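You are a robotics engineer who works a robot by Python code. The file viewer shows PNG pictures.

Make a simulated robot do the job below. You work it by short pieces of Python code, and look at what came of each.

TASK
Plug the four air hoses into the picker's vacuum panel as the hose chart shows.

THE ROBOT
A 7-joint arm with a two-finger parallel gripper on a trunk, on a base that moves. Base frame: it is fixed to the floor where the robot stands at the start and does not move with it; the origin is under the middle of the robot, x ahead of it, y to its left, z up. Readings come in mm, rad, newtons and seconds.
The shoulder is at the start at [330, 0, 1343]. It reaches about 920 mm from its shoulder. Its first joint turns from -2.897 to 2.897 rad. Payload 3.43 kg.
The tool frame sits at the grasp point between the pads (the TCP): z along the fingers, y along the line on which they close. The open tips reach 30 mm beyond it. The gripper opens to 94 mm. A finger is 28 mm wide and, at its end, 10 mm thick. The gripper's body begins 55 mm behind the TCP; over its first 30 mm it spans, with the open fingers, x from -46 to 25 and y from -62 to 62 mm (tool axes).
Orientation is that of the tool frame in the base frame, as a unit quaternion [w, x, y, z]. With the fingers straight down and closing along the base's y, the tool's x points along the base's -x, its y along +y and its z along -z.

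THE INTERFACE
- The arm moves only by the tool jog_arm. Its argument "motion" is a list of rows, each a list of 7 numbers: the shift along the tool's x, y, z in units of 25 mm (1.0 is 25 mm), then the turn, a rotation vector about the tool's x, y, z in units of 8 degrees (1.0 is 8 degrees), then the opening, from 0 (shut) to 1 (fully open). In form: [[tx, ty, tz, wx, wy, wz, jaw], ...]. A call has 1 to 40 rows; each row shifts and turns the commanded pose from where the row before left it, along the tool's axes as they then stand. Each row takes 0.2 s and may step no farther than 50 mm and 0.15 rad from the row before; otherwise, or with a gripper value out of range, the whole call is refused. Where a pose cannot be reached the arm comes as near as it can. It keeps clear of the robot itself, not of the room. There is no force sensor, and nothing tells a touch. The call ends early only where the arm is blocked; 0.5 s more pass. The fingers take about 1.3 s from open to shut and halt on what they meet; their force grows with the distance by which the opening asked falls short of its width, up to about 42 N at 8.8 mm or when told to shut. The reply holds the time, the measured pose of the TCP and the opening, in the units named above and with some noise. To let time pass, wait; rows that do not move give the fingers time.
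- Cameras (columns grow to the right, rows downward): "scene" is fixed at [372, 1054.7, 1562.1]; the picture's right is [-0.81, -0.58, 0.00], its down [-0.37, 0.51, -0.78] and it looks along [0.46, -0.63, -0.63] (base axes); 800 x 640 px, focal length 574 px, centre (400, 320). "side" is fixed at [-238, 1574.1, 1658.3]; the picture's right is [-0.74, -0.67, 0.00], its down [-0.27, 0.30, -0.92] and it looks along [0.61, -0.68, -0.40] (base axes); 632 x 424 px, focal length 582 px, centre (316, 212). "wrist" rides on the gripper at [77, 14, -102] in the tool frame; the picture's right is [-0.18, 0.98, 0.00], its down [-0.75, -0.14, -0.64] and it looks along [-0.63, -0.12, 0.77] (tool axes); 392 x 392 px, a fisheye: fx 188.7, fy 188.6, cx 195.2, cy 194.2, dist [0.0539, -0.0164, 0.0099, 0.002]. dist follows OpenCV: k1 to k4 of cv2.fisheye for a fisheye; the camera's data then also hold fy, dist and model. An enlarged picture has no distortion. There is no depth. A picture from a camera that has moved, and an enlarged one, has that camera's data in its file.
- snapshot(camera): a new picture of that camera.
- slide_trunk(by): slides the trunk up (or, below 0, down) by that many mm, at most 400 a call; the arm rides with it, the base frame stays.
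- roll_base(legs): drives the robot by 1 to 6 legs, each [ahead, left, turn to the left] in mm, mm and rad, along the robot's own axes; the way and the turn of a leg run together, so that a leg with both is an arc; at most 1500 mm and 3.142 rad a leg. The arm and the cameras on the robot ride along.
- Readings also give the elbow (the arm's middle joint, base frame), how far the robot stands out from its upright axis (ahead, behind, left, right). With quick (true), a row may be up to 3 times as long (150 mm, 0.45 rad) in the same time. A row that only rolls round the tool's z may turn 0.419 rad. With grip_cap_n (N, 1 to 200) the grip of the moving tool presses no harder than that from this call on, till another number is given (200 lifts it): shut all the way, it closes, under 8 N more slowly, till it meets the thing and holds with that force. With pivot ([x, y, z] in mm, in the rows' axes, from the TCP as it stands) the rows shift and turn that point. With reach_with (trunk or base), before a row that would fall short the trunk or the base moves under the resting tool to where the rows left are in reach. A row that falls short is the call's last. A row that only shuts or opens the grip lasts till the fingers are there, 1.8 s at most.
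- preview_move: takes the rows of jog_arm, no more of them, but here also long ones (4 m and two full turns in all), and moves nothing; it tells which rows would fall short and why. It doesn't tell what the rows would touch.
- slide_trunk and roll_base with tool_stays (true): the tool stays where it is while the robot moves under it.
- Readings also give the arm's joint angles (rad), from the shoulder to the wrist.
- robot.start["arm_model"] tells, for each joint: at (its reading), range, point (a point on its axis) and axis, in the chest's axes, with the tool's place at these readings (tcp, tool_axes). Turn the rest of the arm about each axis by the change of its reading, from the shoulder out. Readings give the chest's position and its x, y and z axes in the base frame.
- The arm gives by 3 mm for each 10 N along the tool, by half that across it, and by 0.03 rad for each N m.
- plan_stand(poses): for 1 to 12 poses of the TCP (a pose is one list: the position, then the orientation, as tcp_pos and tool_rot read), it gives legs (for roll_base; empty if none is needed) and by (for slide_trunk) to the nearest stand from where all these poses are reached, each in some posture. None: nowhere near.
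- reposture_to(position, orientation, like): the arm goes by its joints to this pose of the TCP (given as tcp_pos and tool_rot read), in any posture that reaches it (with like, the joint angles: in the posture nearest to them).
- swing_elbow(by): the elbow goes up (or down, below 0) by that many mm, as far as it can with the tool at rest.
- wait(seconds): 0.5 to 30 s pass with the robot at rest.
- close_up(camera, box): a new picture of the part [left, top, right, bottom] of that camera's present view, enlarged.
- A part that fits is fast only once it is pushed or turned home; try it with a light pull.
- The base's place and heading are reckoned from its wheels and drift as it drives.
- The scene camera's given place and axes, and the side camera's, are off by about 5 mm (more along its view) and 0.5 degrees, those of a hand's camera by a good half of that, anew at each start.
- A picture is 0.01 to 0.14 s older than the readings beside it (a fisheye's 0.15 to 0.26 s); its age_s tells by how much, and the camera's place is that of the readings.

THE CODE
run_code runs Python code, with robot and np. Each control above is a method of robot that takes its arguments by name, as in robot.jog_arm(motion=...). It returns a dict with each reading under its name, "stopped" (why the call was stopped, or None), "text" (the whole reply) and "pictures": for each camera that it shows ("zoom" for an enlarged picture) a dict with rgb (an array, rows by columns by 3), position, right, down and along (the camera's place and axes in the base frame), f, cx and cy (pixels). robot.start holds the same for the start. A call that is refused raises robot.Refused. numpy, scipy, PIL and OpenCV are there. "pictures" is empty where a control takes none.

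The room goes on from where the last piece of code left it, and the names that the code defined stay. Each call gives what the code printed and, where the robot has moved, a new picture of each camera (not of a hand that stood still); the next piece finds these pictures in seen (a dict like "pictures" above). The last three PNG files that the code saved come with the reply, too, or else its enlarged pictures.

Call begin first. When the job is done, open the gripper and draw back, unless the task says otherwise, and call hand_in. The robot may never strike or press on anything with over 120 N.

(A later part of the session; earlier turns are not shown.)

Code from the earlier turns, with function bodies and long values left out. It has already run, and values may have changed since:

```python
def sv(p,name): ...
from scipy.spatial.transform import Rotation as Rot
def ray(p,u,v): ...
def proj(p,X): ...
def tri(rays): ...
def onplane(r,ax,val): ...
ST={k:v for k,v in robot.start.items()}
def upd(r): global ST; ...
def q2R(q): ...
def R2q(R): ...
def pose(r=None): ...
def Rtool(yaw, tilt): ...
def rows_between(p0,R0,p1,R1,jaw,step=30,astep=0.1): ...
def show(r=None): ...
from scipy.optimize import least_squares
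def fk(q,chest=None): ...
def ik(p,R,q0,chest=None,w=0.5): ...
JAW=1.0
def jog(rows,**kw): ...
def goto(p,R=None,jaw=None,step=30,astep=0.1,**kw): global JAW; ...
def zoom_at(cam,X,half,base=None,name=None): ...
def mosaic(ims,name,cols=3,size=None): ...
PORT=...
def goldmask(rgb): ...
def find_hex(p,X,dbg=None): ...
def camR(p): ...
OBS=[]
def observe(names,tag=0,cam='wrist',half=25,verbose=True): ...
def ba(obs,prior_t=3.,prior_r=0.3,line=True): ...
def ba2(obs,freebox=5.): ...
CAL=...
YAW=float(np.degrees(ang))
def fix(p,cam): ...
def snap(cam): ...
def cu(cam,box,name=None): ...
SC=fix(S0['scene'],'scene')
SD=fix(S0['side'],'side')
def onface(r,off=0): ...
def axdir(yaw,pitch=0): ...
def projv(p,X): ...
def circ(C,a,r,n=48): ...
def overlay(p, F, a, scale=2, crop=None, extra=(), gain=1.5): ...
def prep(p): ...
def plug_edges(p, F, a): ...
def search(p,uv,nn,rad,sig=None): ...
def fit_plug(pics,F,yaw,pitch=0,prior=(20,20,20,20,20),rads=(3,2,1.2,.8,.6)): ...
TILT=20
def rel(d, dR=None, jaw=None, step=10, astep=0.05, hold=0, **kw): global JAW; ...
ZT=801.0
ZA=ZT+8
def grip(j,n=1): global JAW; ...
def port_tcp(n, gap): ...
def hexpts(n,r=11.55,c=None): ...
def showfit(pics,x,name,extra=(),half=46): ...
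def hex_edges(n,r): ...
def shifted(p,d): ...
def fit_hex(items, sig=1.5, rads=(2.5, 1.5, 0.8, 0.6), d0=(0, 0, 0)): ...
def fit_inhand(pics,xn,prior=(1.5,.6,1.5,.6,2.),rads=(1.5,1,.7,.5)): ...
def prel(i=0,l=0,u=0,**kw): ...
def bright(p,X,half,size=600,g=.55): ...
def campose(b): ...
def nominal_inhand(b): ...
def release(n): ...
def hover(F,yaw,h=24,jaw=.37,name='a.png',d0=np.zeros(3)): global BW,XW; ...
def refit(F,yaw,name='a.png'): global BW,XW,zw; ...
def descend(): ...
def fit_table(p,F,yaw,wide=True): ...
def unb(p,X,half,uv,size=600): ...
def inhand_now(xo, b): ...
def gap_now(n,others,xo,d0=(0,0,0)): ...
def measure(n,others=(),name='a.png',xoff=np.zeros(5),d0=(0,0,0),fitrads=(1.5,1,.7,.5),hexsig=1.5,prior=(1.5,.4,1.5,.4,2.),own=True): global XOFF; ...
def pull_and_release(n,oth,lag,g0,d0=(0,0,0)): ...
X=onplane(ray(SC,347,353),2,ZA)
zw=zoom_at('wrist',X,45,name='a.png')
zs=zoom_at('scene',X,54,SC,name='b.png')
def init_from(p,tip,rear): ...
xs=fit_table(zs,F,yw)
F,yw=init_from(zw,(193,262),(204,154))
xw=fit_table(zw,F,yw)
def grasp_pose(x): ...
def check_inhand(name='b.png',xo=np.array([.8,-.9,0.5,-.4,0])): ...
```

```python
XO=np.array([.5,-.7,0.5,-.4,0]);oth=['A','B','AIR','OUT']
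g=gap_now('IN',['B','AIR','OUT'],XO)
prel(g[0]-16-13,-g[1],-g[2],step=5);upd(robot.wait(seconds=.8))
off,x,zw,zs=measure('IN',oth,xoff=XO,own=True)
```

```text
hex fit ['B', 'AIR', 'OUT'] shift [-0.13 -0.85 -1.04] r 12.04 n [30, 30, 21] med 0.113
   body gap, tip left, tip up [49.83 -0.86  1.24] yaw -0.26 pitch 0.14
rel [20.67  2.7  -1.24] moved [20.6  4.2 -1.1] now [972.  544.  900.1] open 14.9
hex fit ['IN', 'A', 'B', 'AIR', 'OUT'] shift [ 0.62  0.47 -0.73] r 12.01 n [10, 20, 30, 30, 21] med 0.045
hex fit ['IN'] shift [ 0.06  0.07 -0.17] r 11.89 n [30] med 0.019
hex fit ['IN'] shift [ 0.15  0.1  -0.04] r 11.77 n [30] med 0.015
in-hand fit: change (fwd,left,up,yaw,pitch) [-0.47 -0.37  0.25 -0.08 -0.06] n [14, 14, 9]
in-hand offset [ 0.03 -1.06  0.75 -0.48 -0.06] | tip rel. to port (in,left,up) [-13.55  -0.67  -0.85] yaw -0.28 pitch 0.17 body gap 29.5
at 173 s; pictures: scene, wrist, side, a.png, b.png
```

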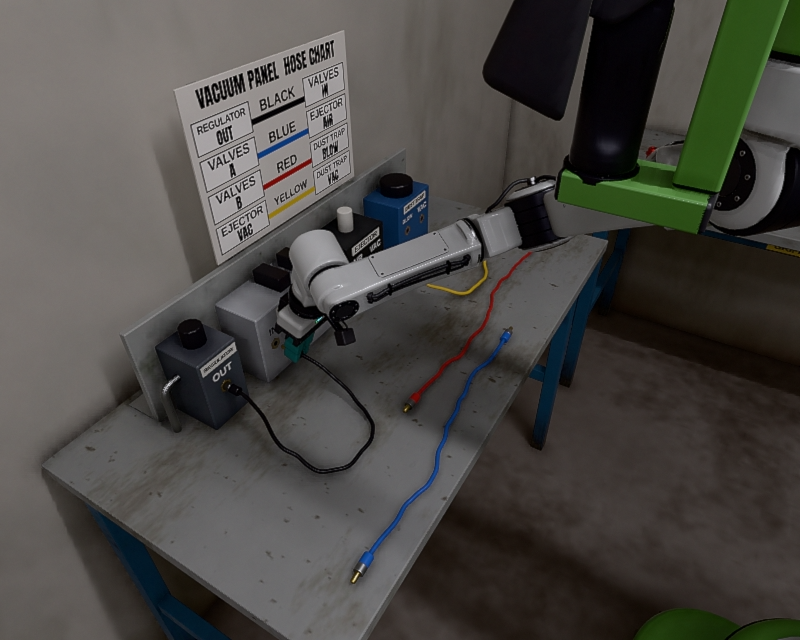

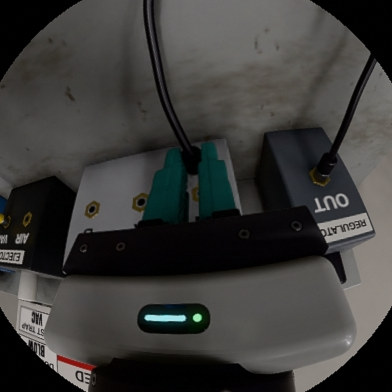

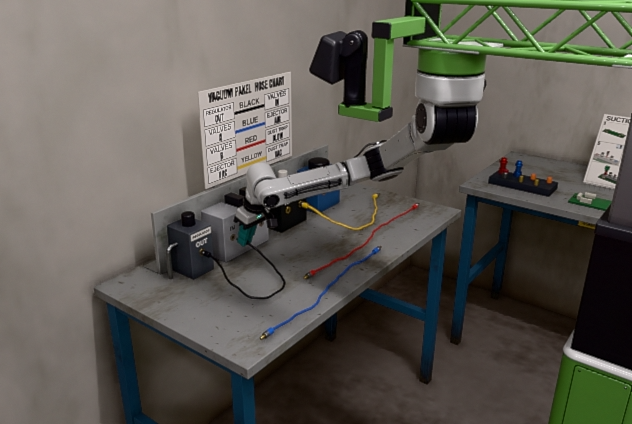

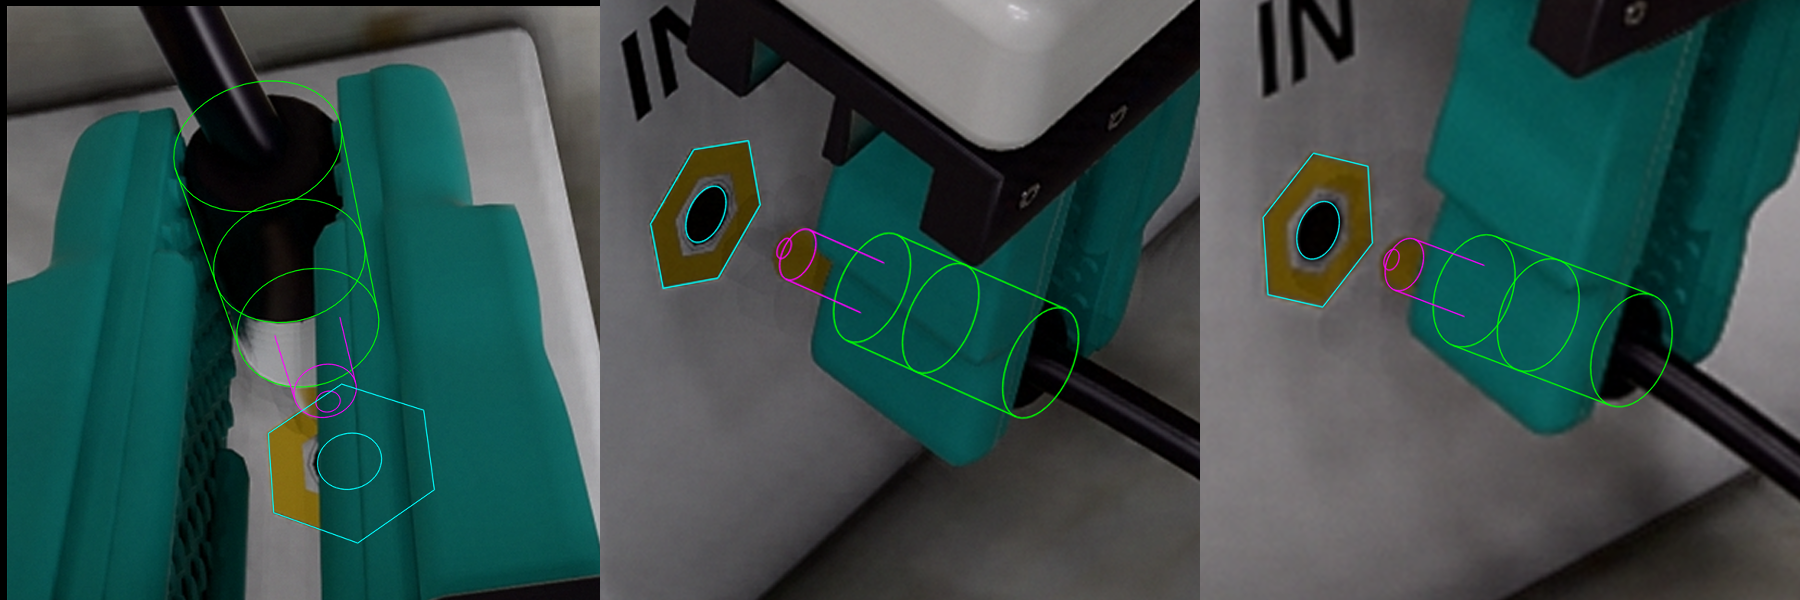

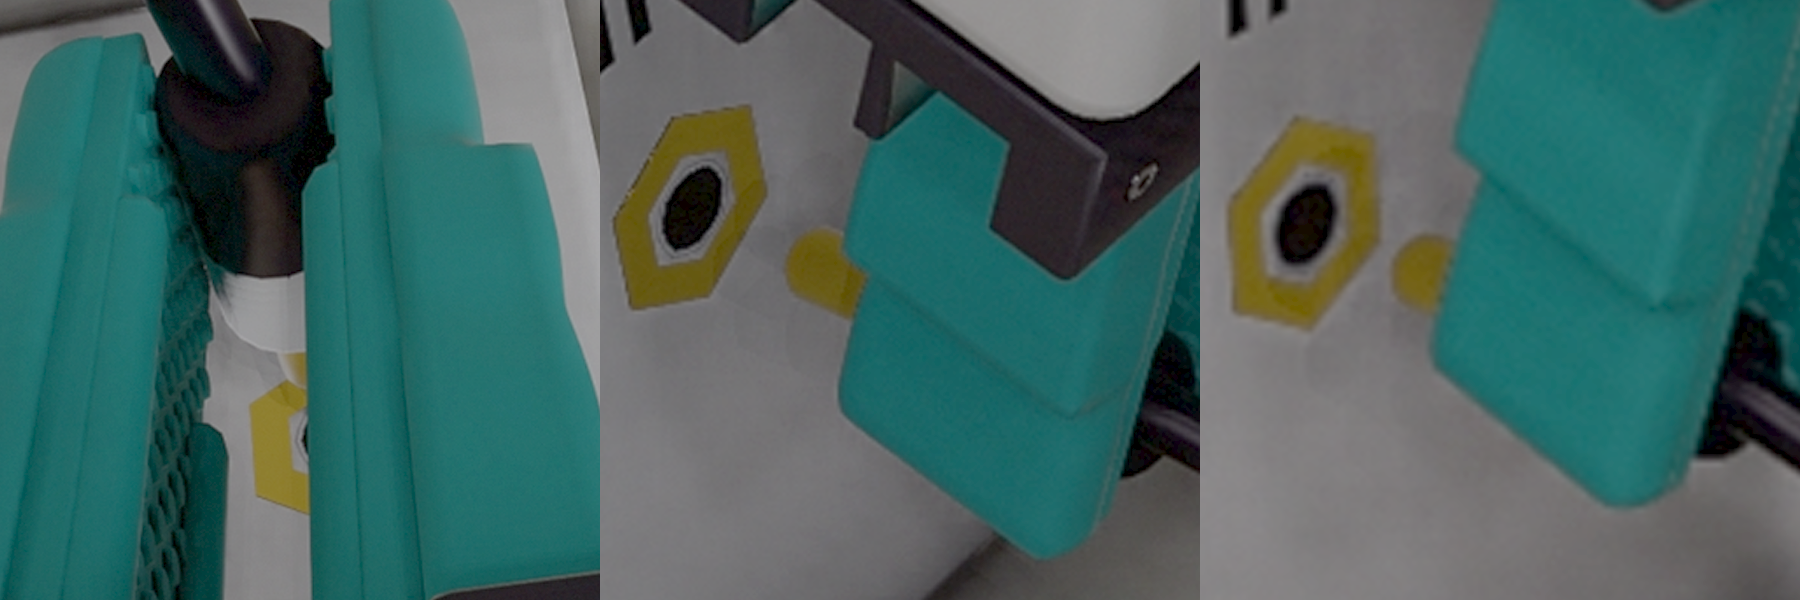

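```python
def enter(n,oth,off,d0=(0,0,0)):
    global XO
    XO=XOFF.copy()
    prel(-off[0]-3.5,-off[1],-off[2],step=3);upd(robot.wait(seconds=.6));g=gap_now(n,oth,XO,d0)
    if np.hypot(g[1],g[2])>1.5 or abs(g[0]-19.5)>2: print('unexpected');return
    if np.hypot(g[1],g[2])>.4: prel(0,-.8*g[1],-.8*g[2],hold=1)
    prel(g[0]-10,step=2);upd(robot.wait(seconds=.6))
    return measure(n,oth,xoff=XO,own=False,fitrads=None,d0=d0)
_=enter('IN',oth,off)
```

```text
rel [9.95 1.55 0.85] moved [10.9  1.7  0.8] now [982.6 544.4 900.6] open 14.9
hex fit ['A', 'B', 'AIR', 'OUT'] shift [ 1.18 -0.2   0.05] r 12.01 n [30, 30, 30, 21] med 0.059
   body gap, tip left, tip up [19.05  0.19 -0.04] yaw -0.32 pitch 0.06
rel [9.01 0.8  0.  ] moved [ 8.3  1.7 -0.7] now [990.7 546.1 899.6] open 14.9
hex fit ['A', 'B', 'AIR', 'OUT'] shift [ 0.98 -0.32 -0.16] r 12.03 n [30, 30, 30, 21] med 0.076
in-hand offset [ 0.03 -1.06  0.75 -0.48 -0.06] | tip rel. to port (in,left,up) [ 4.7  -0.41 -0.02] yaw -0.36 pitch -0.31 body gap 11.3
at 177 s; pictures: scene, wrist, side, a.png, b.png
```

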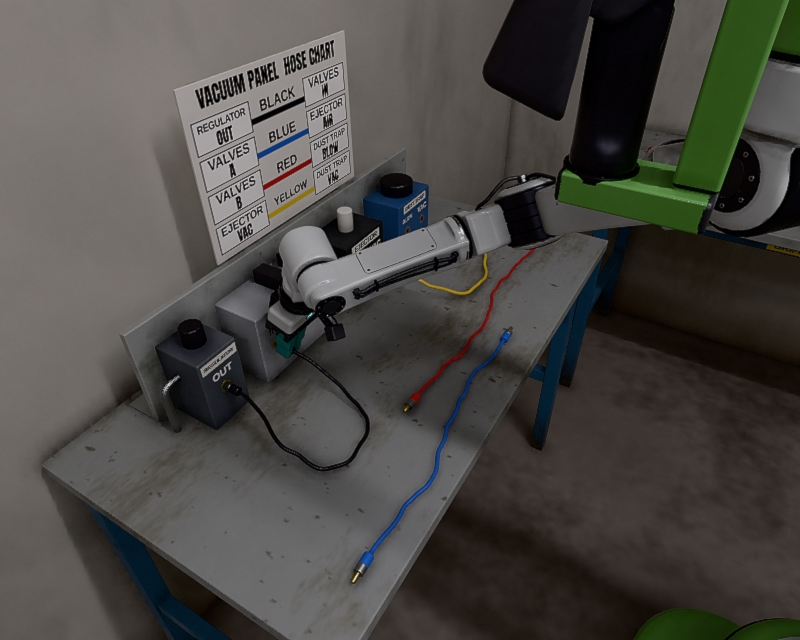

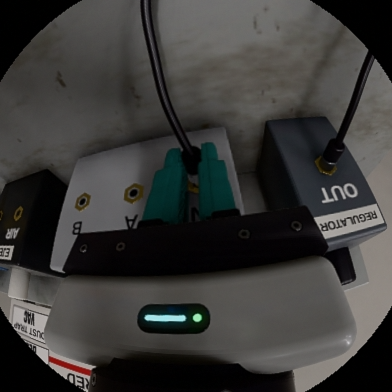

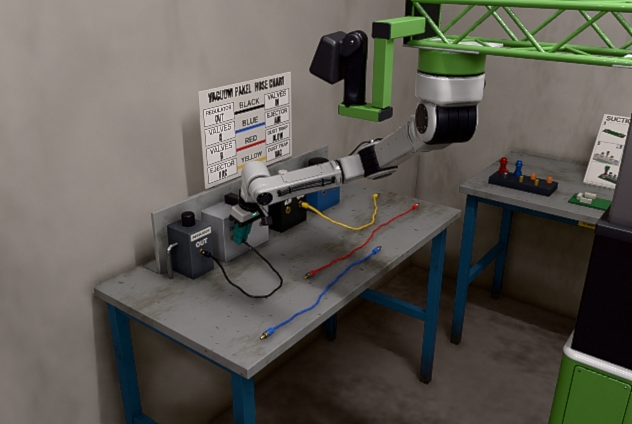

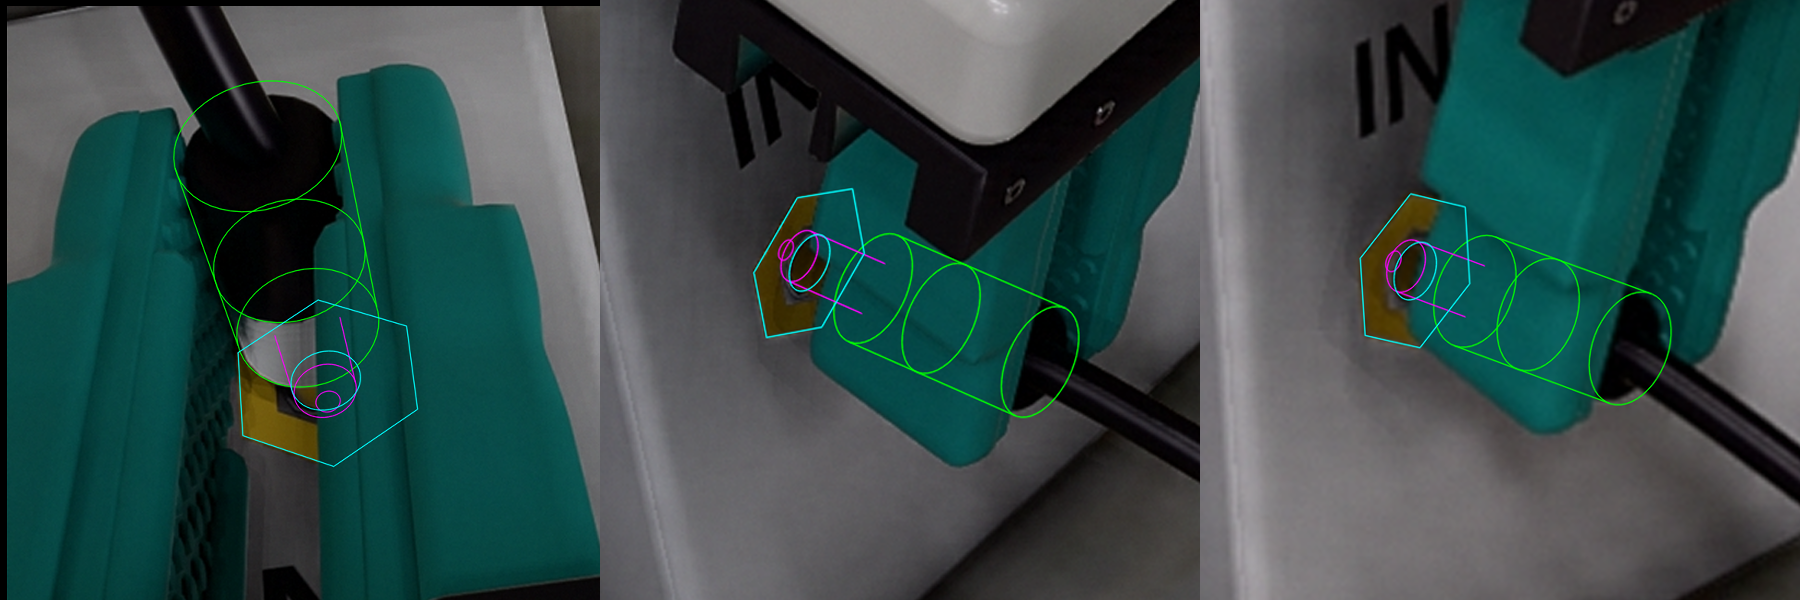

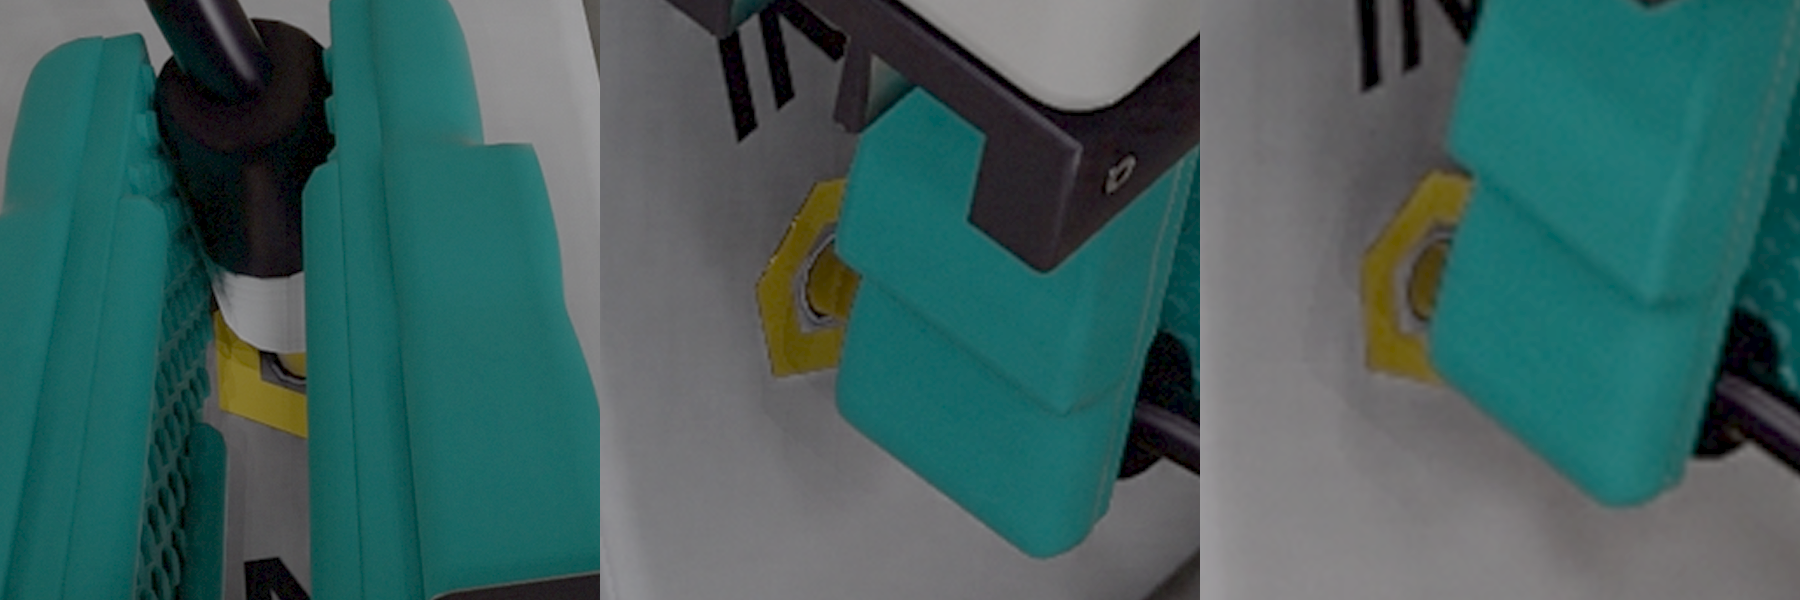

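```python
def home(n,oth,d0=(0,0,0)):
    cmd=10.;gs=[]
    for d in (8,5,2):
        prel(d,step=1.5);cmd-=d;upd(robot.wait(seconds=.6));gs.append(gap_now(n,oth,XO,d0)[0])
    print('gaps',gs,'commanded',cmd)
    if abs(gs[-1])<1.0: pull_and_release(n,oth,gs[-1]-cmd,gs[-1],d0)
    else: print('NOT HOME');measure(n,oth,xoff=XO,own=False,fitrads=None,d0=d0)
home('IN',oth)
```

```text
rel [7.97 0.71 0.  ] moved [5.5 0.8 0.7] now [996.3 546.9 900.3] open 14.9
hex fit ['A', 'B', 'AIR', 'OUT'] shift [ 0.77 -0.17  0.2 ] r 12.03 n [30, 30, 30, 21] med 0.07
   body gap, tip left, tip up [ 5.3  -0.42 -0.15] yaw -0.45 pitch -0.51
rel [4.98 0.44 0.  ] moved [ 4.7 -1.4  1.4] now [1001.1  545.5  901.7] open 14.9
hex fit ['A', 'B', 'AIR', 'OUT'] shift [1.42 0.25 0.67] r 12.03 n [30, 30, 30, 21] med 0.109
   body gap, tip left, tip up [ 0.47 -0.35 -0.38] yaw -0.56 pitch -0.6
rel [1.99 0.18 0.  ] moved [ 0.4  1.1 -1. ] now [1001.6  546.6  900.7] open 14.9
hex fit ['A', 'B', 'AIR', 'OUT'] shift [ 0.55 -0.03 -0.38] r 12.01 n [30, 30, 30, 22] med 0.063
   body gap, tip left, tip up [-0.01 -0.32 -0.49] yaw -0.47 pitch -0.7
gaps [np.float64(5.301762066144049), np.float64(0.4659311609092926), np.float64(-0.008121193122342808)] commanded -5.0
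rel [-6.57 -0.58  0.  ] moved [-0.3  0.  -0.4] now [1001.3  546.6  900.3] open 14.9
hex fit ['A', 'B', 'AIR', 'OUT'] shift [ 1.26  0.55 -0.23] r 12.01 n [30, 30, 30, 22] med 0.076
   body gap, tip left, tip up [ 0.   -0.33 -0.41] yaw -0.41 pitch 0.14
rel [1.59 0.14 0.  ] moved [0. 0. 0.] now [1001.3  546.5  900.2] open 14.9
opening 33.5 [1001.6, 546.5, 900.8]
rel [-17.93  -1.59  42.  ] moved [-18.4  -1.2  42.5] now [983.2 545.3 943.3] open 33.5
rel [-44.82  -3.97  25.  ] moved [-44.8  -5.1  23.7] now [938.4 540.2 967. ] open 33.5
at 188 s; pictures: scene, wrist, side, a.png, b.png
```

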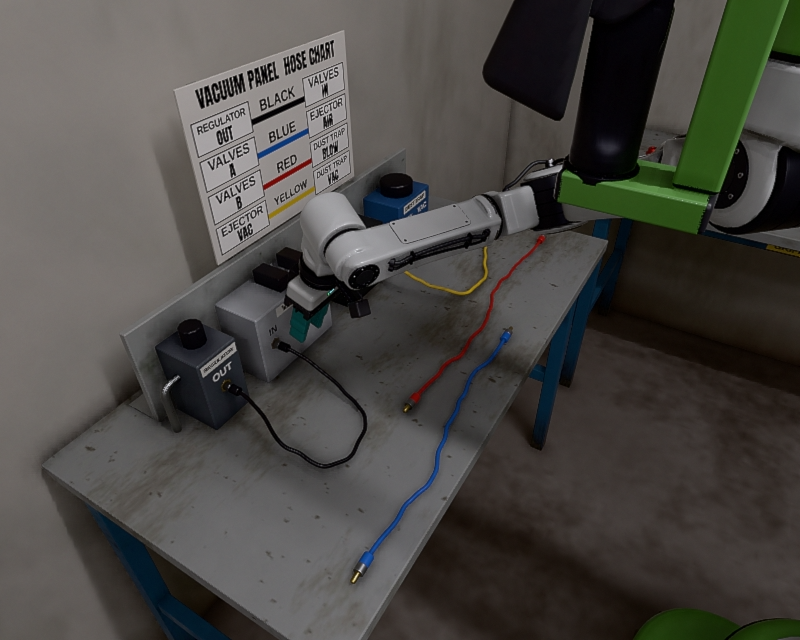

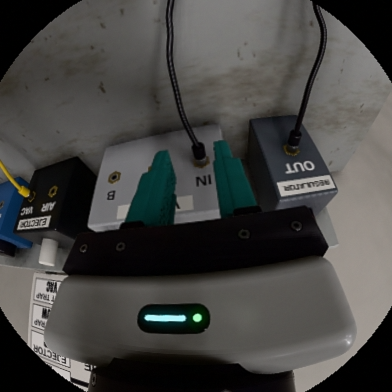

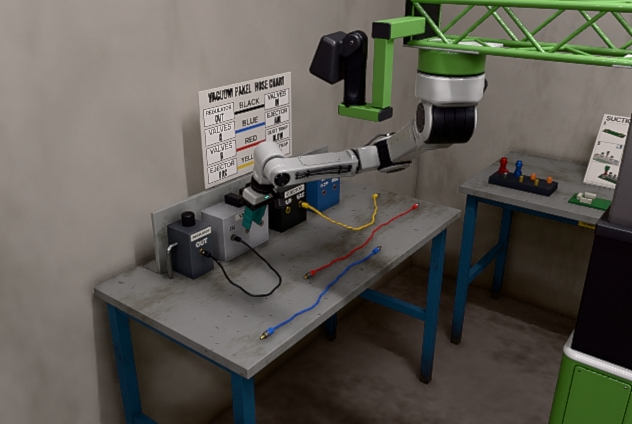

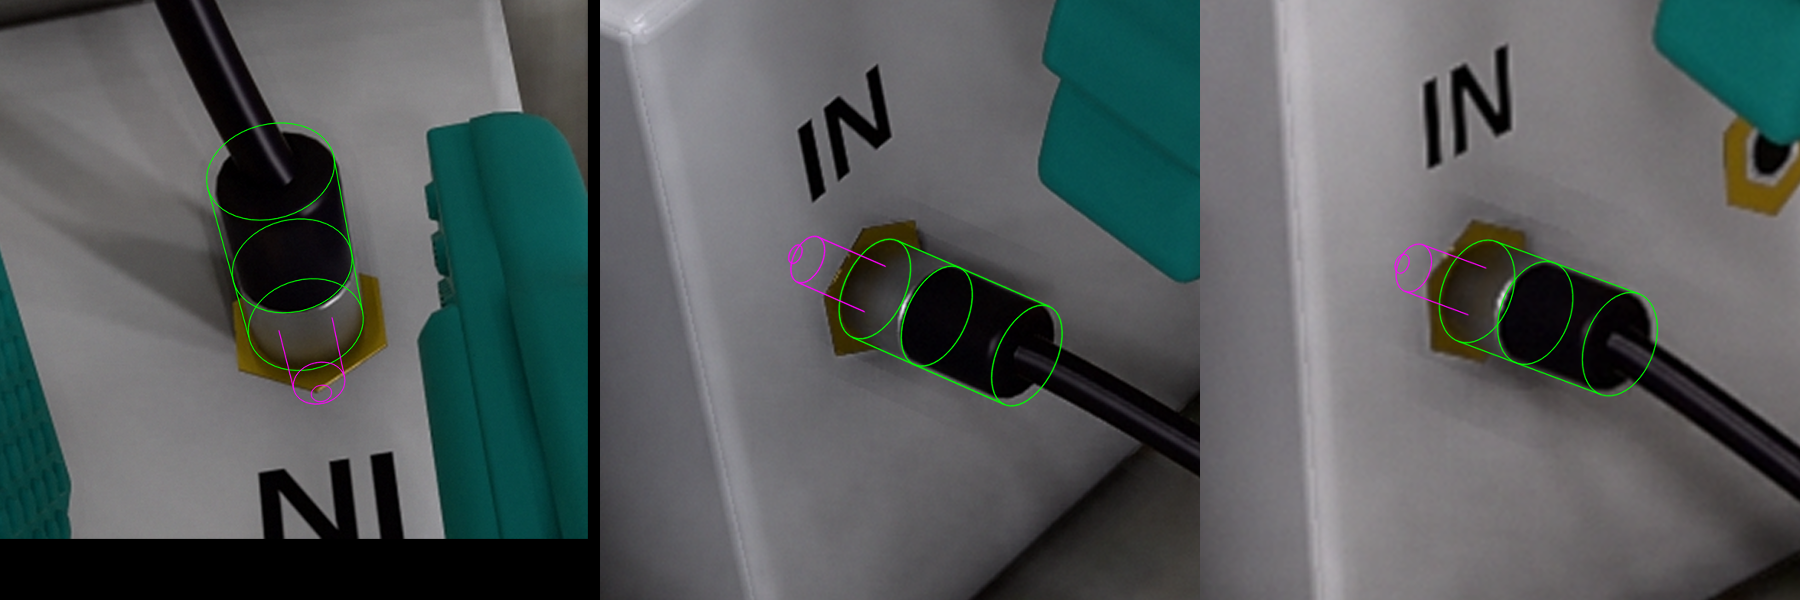

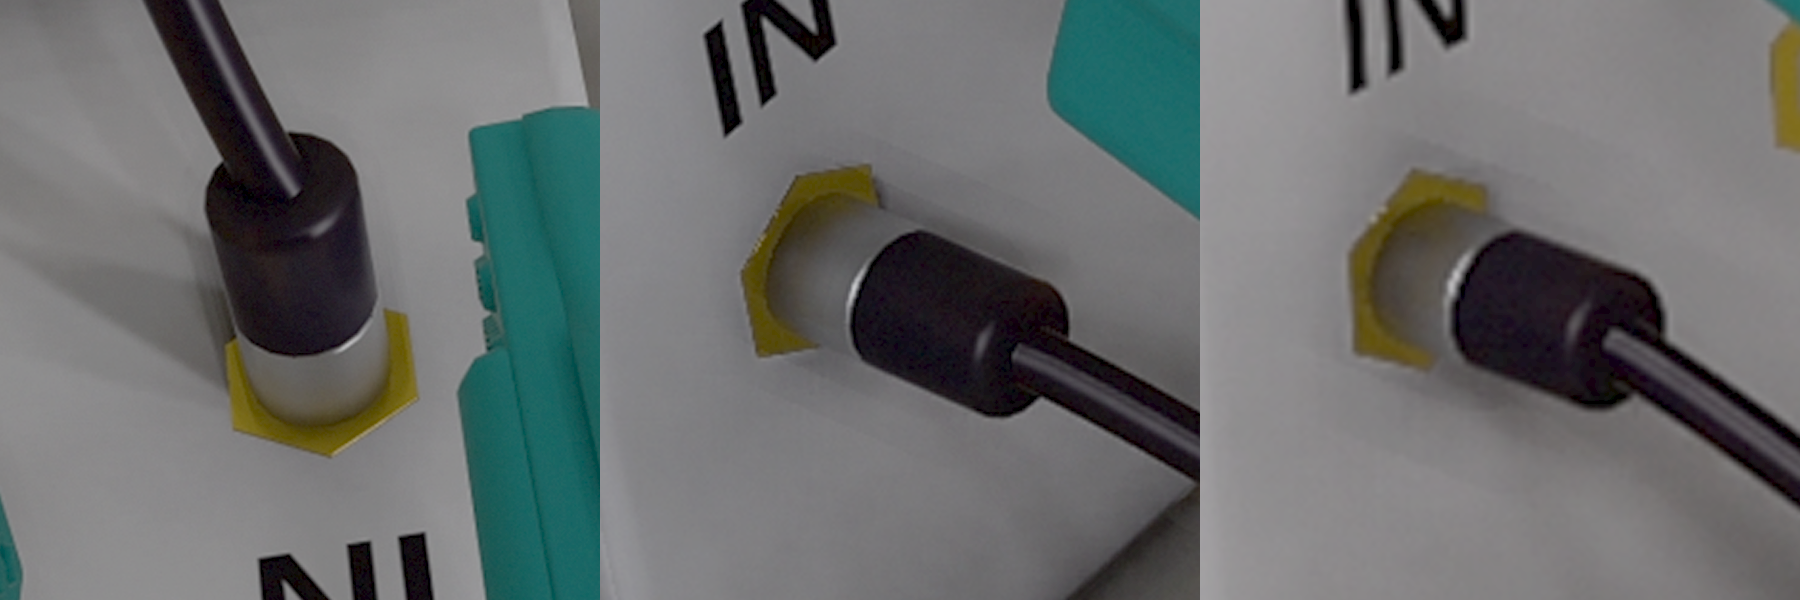

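```python
goto([850,500,980],Rtool(YAW,TILT),step=25)
r=upd(robot.roll_base(legs=[[40,-350,0]]));print(r['text'])
zs=zoom_at('scene',[930,-150,ZA],80,SC,name='a.png')
```

```text
goto [850. 500. 980.] err [-0.2  1.1 -0.1] rot err deg [ 0.24 -0.16  0.22] open 33.5
clock: 192.0
tcp_pos: [922.4, 158.4, 980.6]
tool_rot: [0.174, -0.043, 0.984, 0.009]
opening: 33.5
joint angles: [1.093, 1.038, -1.869, 2.194, 0.656, -1.515, 1.15]
elbow: [661.3, -129.7, 1147.6]
trunk travel left (down, up): [-538.0, 72.0]
robot x, y, heading: [128.7, 84.8, 0.088]
stands out: [817.0, 450.0, 343.0, 340.0]
chest position: [460.4, 115.0, 1343.1]
chest axes: [[0.996, 0.0897, -0.0002], [-0.0897, 0.996, 0.0002], [0.0003, -0.0001, 1.0]]
at 192 s; pictures: scene, wrist, side, a.png
```

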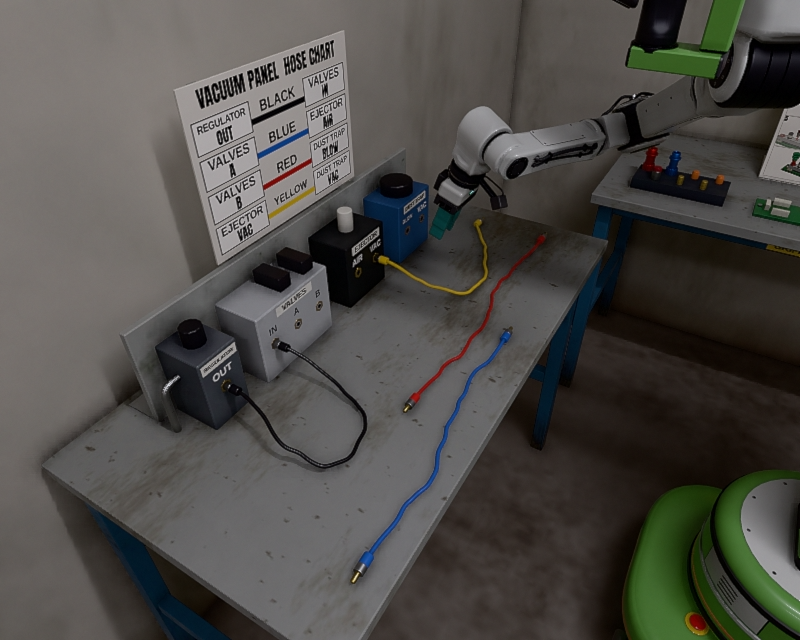

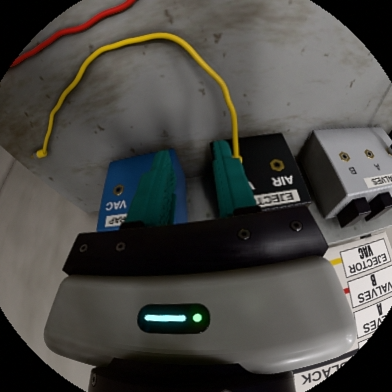

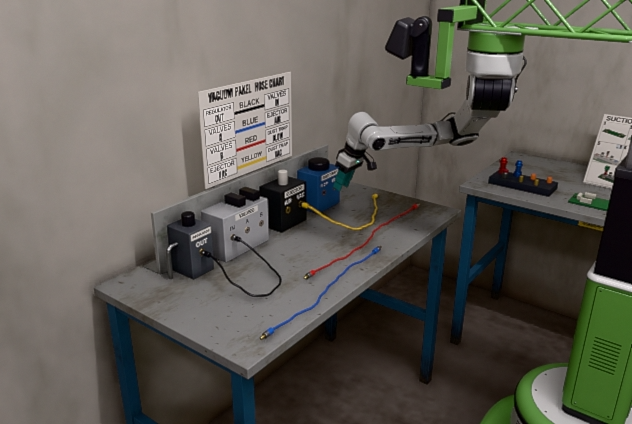

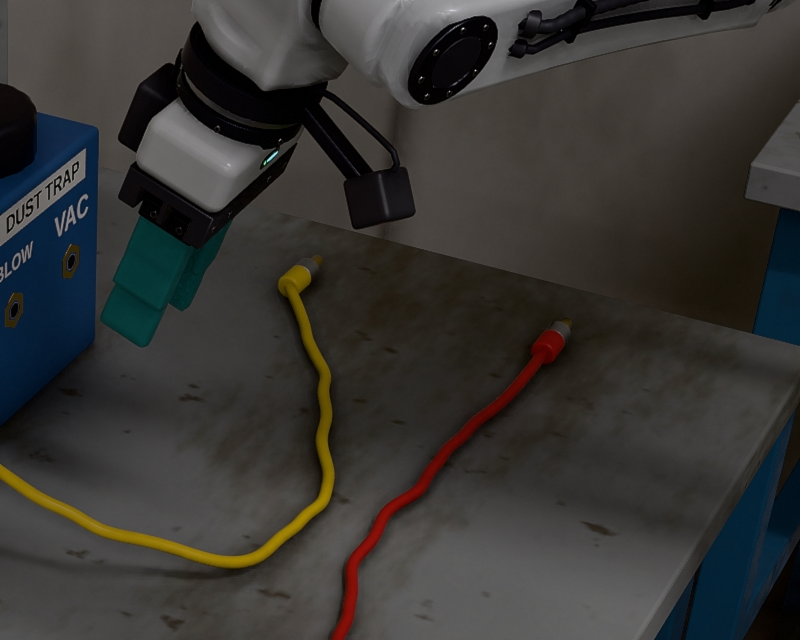

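```python
WT=dict(R=np.eye(3),t=np.zeros(3))
def pose(r=None):
    r=r or ST
    return WT['R']@np.array(r['tcp_pos'],float)+WT['t'],WT['R']@q2R(r['tool_rot'])
def fix(p,cam):
    p=dict(p);R=camR(p);dt,dr=CAL[cam];P=np.array(p['position'])+R@dt;R=R@Rot.from_rotvec(dr).as_matrix()
    if cam=='wrist': P=WT['R']@P+WT['t'];R=WT['R']@R
    p['position']=P;p['right'],p['down'],p['along']=R.T;return p
def register(poses,names):
    global OBS
    OBS=[]
    for p,yaw,t in poses:
        goto(p,Rtool(yaw,t),step=25);upd(robot.wait(seconds=.6));observe(names,verbose=False)
    ts=sorted({o['t'] for o in OBS});c=np.mean([p[0] for p in poses],0)
    def f(x):
        Rz=Rot.from_euler('z',x[3],degrees=True).as_matrix();pe=x[4:].reshape(-1,3);res=[]
        for o in OBS:
            oo=Rz@(o['o']-c)+c+x[:3]+pe[ts.index(o['t'])];d=Rz@o['R']@o['dc'];v=PORT[o['n']]-oo
            res.append((v-d*(v@d))/(.1+.0008*np.linalg.norm(v)))
        return np.r_[np.concatenate(res),pe.ravel()/.65]
    s=least_squares(f,np.zeros(4+3*len(ts)),loss='soft_l1');x=s.x
    print([o['n'] for o in OBS],'\ndrift',x[:4],'per pose',x[4:],'rms',np.sqrt(np.mean(s.fun**2)))
    Rz=Rot.from_euler('z',x[3],degrees=True).as_matrix()
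    WT['t']=Rz@(WT['t']-c)+c+x[:3];WT['R']=Rz@WT['R']
register([([940,170,975],YAW,25),([950,130,965],YAW,25),([960,50,960],YAW+15,25),([950,0,960],YAW-10,25),([930,-40,950],YAW,25)],['A','B','AIR','BLOW','TVAC'])
F,yw=init_from(zs,(317,262),(289,287));xs=fit_table(zs,F,yw)
Fr,ywr=init_from(zs,(566,325),(543,353));xr=fit_table(zs,Fr,ywr)
showfit([zs],xs,'a.png');showfit([zs],xr,'b.png');show()
```

```text
goto [940. 170. 975.] err [ 1.  -3.6  0. ] rot err deg [0.25 0.03 0.16] open 33.5
goto [950. 130. 965.] err [-0.4  0.6  0.6] rot err deg [-0.18 -0.33  0.06] open 33.5
goto [960.  50. 960.] err [0.3 0.8 0.1] rot err deg [-0.1   0.24 -0.13] open 33.5
goto [950.   0. 960.] err [-0.2  1.4 -1.1] rot err deg [ 0.03 -0.1   0.02] open 33.5
goto [930. -40. 950.] err [ 1.5  0.  -2. ] rot err deg [0.14 0.02 0.14] open 33.5
['B', 'AIR', 'TVAC', 'AIR', 'TVAC', 'B', 'AIR', 'BLOW', 'BLOW', 'BLOW'] 
drift [ 0.17 -5.   -0.26  0.1 ] per pose [-0.34  0.21 -0.42  0.16  0.08  0.57  0.47 -0.2   0.5  -0.06 -0.03 -0.1  -0.18 -0.05 -0.45] rms 0.32373140152697355
length 40.03207816815024
plug fit [1009.44 -172.42  809.    -87.03   -0.02] n [64] med res mm 0.003
on table [1009.44 -172.42  809.    -87.03    0.  ]
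length 40.24660891078056
plug fit [ 838.45 -192.83  809.    -84.66    0.02] n [64] med res mm 0.014
on table [ 838.45 -192.83  809.    -84.66    0.  ]
clock 200.5; tcp_pos [931.8, -40.1, 948.4]; tool_rot [0.216, -0.044, 0.975, 0.01]; opening 33.5; joint angles [1.506, 1.145, -1.974, 2.059, 0.707, -1.119, 0.763]; elbow [547.2, -206.9, 1176.1]; trunk travel left (down, up) [-538.0, 72.0]; robot x, y, heading [128.7, 85.0, 0.09]; chest position [461.0, 115.7, 1342.5];
at 201 s; pictures: scene, wrist, side, a.png, b.png
```

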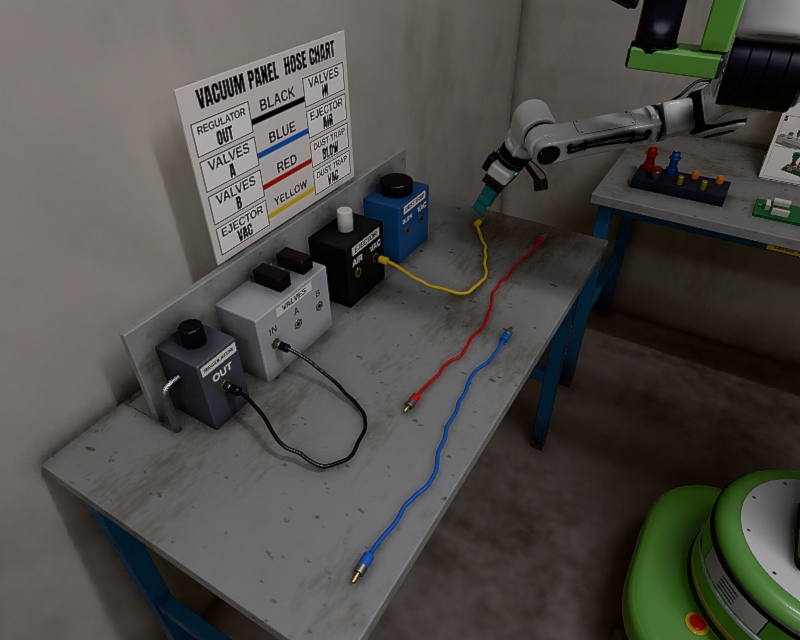

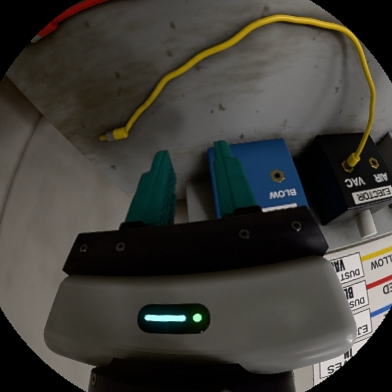

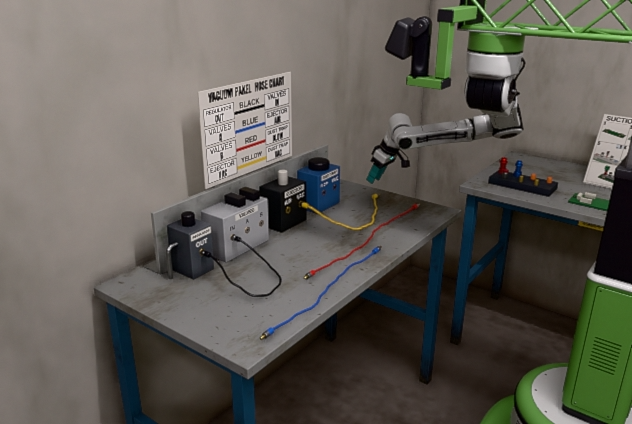

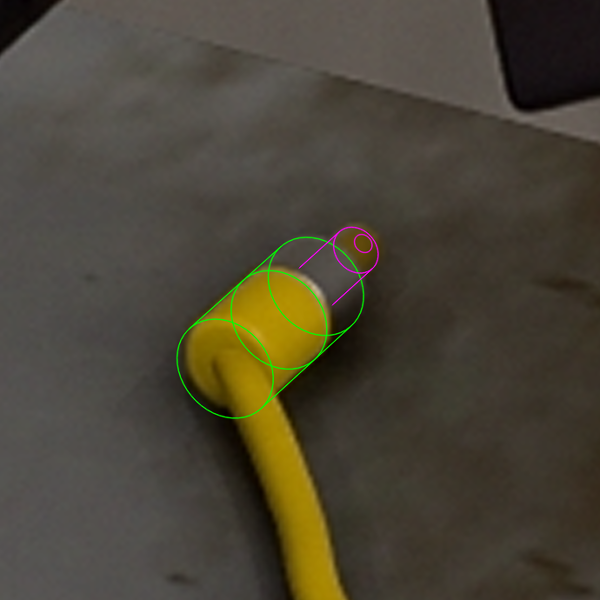

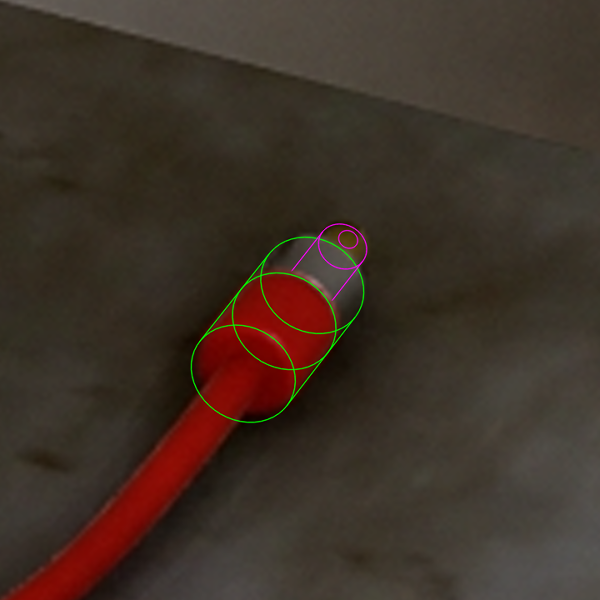

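```python
def preview(way):
    p0,R0=pose();rows=[]
    for p,R in way:
        p=np.array(p,float);rows+=rows_between(p0,R0,p,R,JAW,60,.2);p0,R0=p,R
    print(robot.preview_move(motion=rows[:40])['text'])
pg,Rg=grasp_pose(xs)
preview([([975,-135,920],Rg),(pg,Rg)])
goto([975,-135,920],Rg,step=20)
hover(xs[:3],xs[3]);show()
```

```text
every row is in reach
goto [ 975. -135.  920.] err [-1.71 -0.66  1.34] rot err deg [ 0.05 -0.06  0.02] open 33.5
goto [1008.06 -145.95  858.2 ] err [1.05 0.56 1.04] rot err deg [ 0.12  0.   -0.08] open 34.6
plug fit [1010.57 -171.62  809.    -87.26   -0.44] n [64] med res mm 0.057
on table [1010.57 -171.62  809.    -87.26    0.  ]
clock 206.9; tcp_pos [1008.3, -140.6, 859.5]; tool_rot [0.125, 0.679, 0.713, -0.119]; opening 34.6; joint angles [0.997, 0.902, -1.518, 1.199, 0.586, -1.491, 1.904]; elbow [671.4, -91.0, 1116.2]; trunk travel left (down, up) [-538.0, 72.0]; robot x, y, heading [128.7, 85.0, 0.09]; chest position [460.9, 116.3, 1342.0];
at 207 s; pictures: scene, wrist, side, a.png
```

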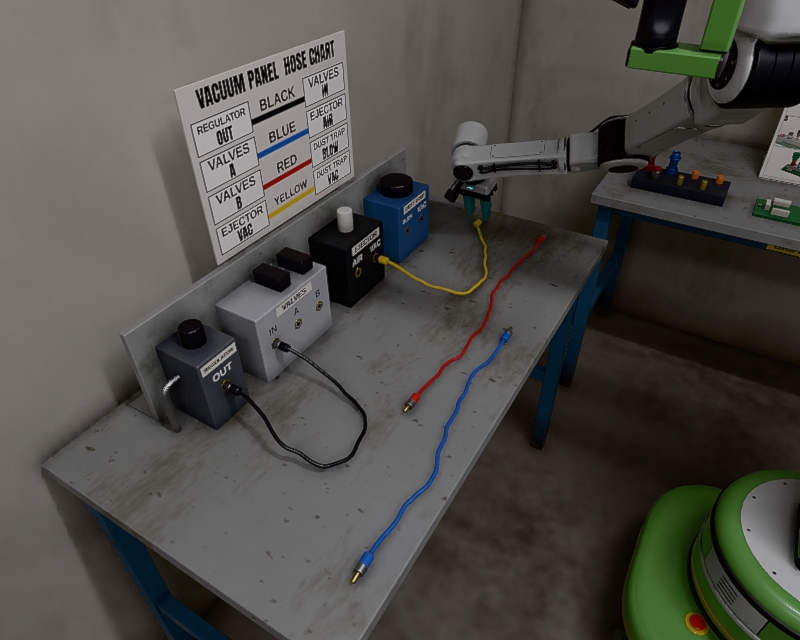

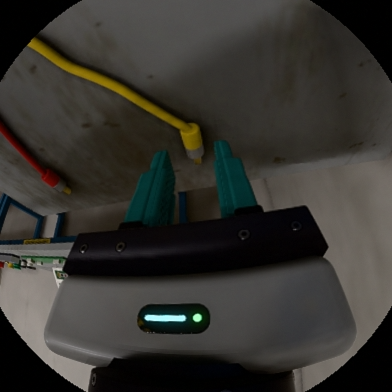

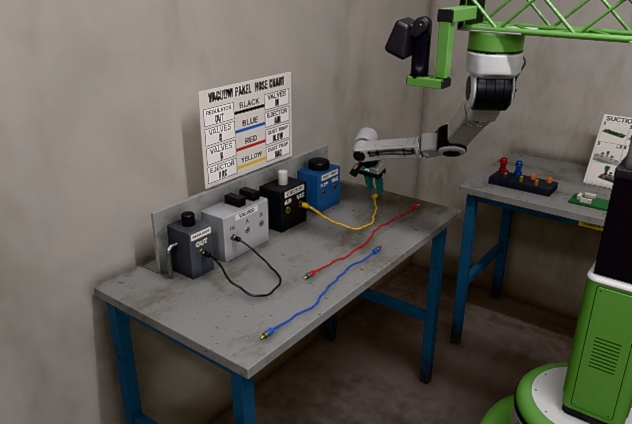

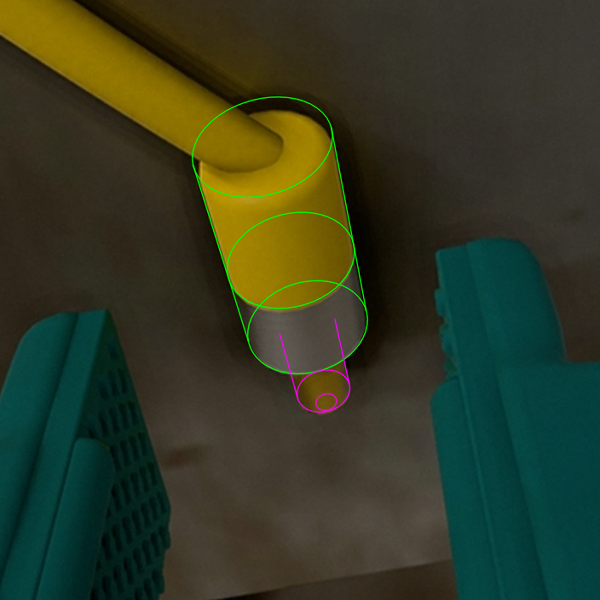

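```python
descend();grip(0.0)
rel([-10,0,40],step=8);upd(robot.wait(seconds=.5));check_inhand('a.png')
goto([960,-90,903],Rtool(-40,TILT),step=12,astep=.07)
goto([965,-5,903],Rtool(YAW,TILT),step=12,astep=.07)
goto(port_tcp('TVAC',35),Rtool(YAW+.4,TILT),step=10);upd(robot.wait(seconds=.8));check_inhand('b.png')
```

```text
descend [  0.5    2.16 -24.91] dyaw -0.15
rel [0.5  2.16 0.  ] moved [ 0.8  1.2 -1. ] now [1009.61 -144.3   858.24] open 34.6
rel [  0.     0.   -24.91] moved [  0.2   1.5 -24.7] now [1009.81 -142.8   833.54] open 34.6
opening 14.7 [1008.6, -138.6, 832.9]
rel [-10.   0.  40.] moved [-9.7  -0.92 40.5 ] now [ 999.41 -144.42  873.14] open 14.7
goto [960. -90. 903.] err [-0.98  0.82  0.14] rot err deg [ 0.16  0.19 -0.16] open 14.7
goto [965.  -5. 903.] err [ 1.17 -0.27  0.74] rot err deg [-0.19 -0.18  0.12] open 14.7
goto [998.5    4.48 901.58] err [-0.04 -0.3  -0.44] rot err deg [-0.03  0.28 -0.01] open 14.7
at 220 s; pictures: scene, wrist, side, a.png, b.png
```

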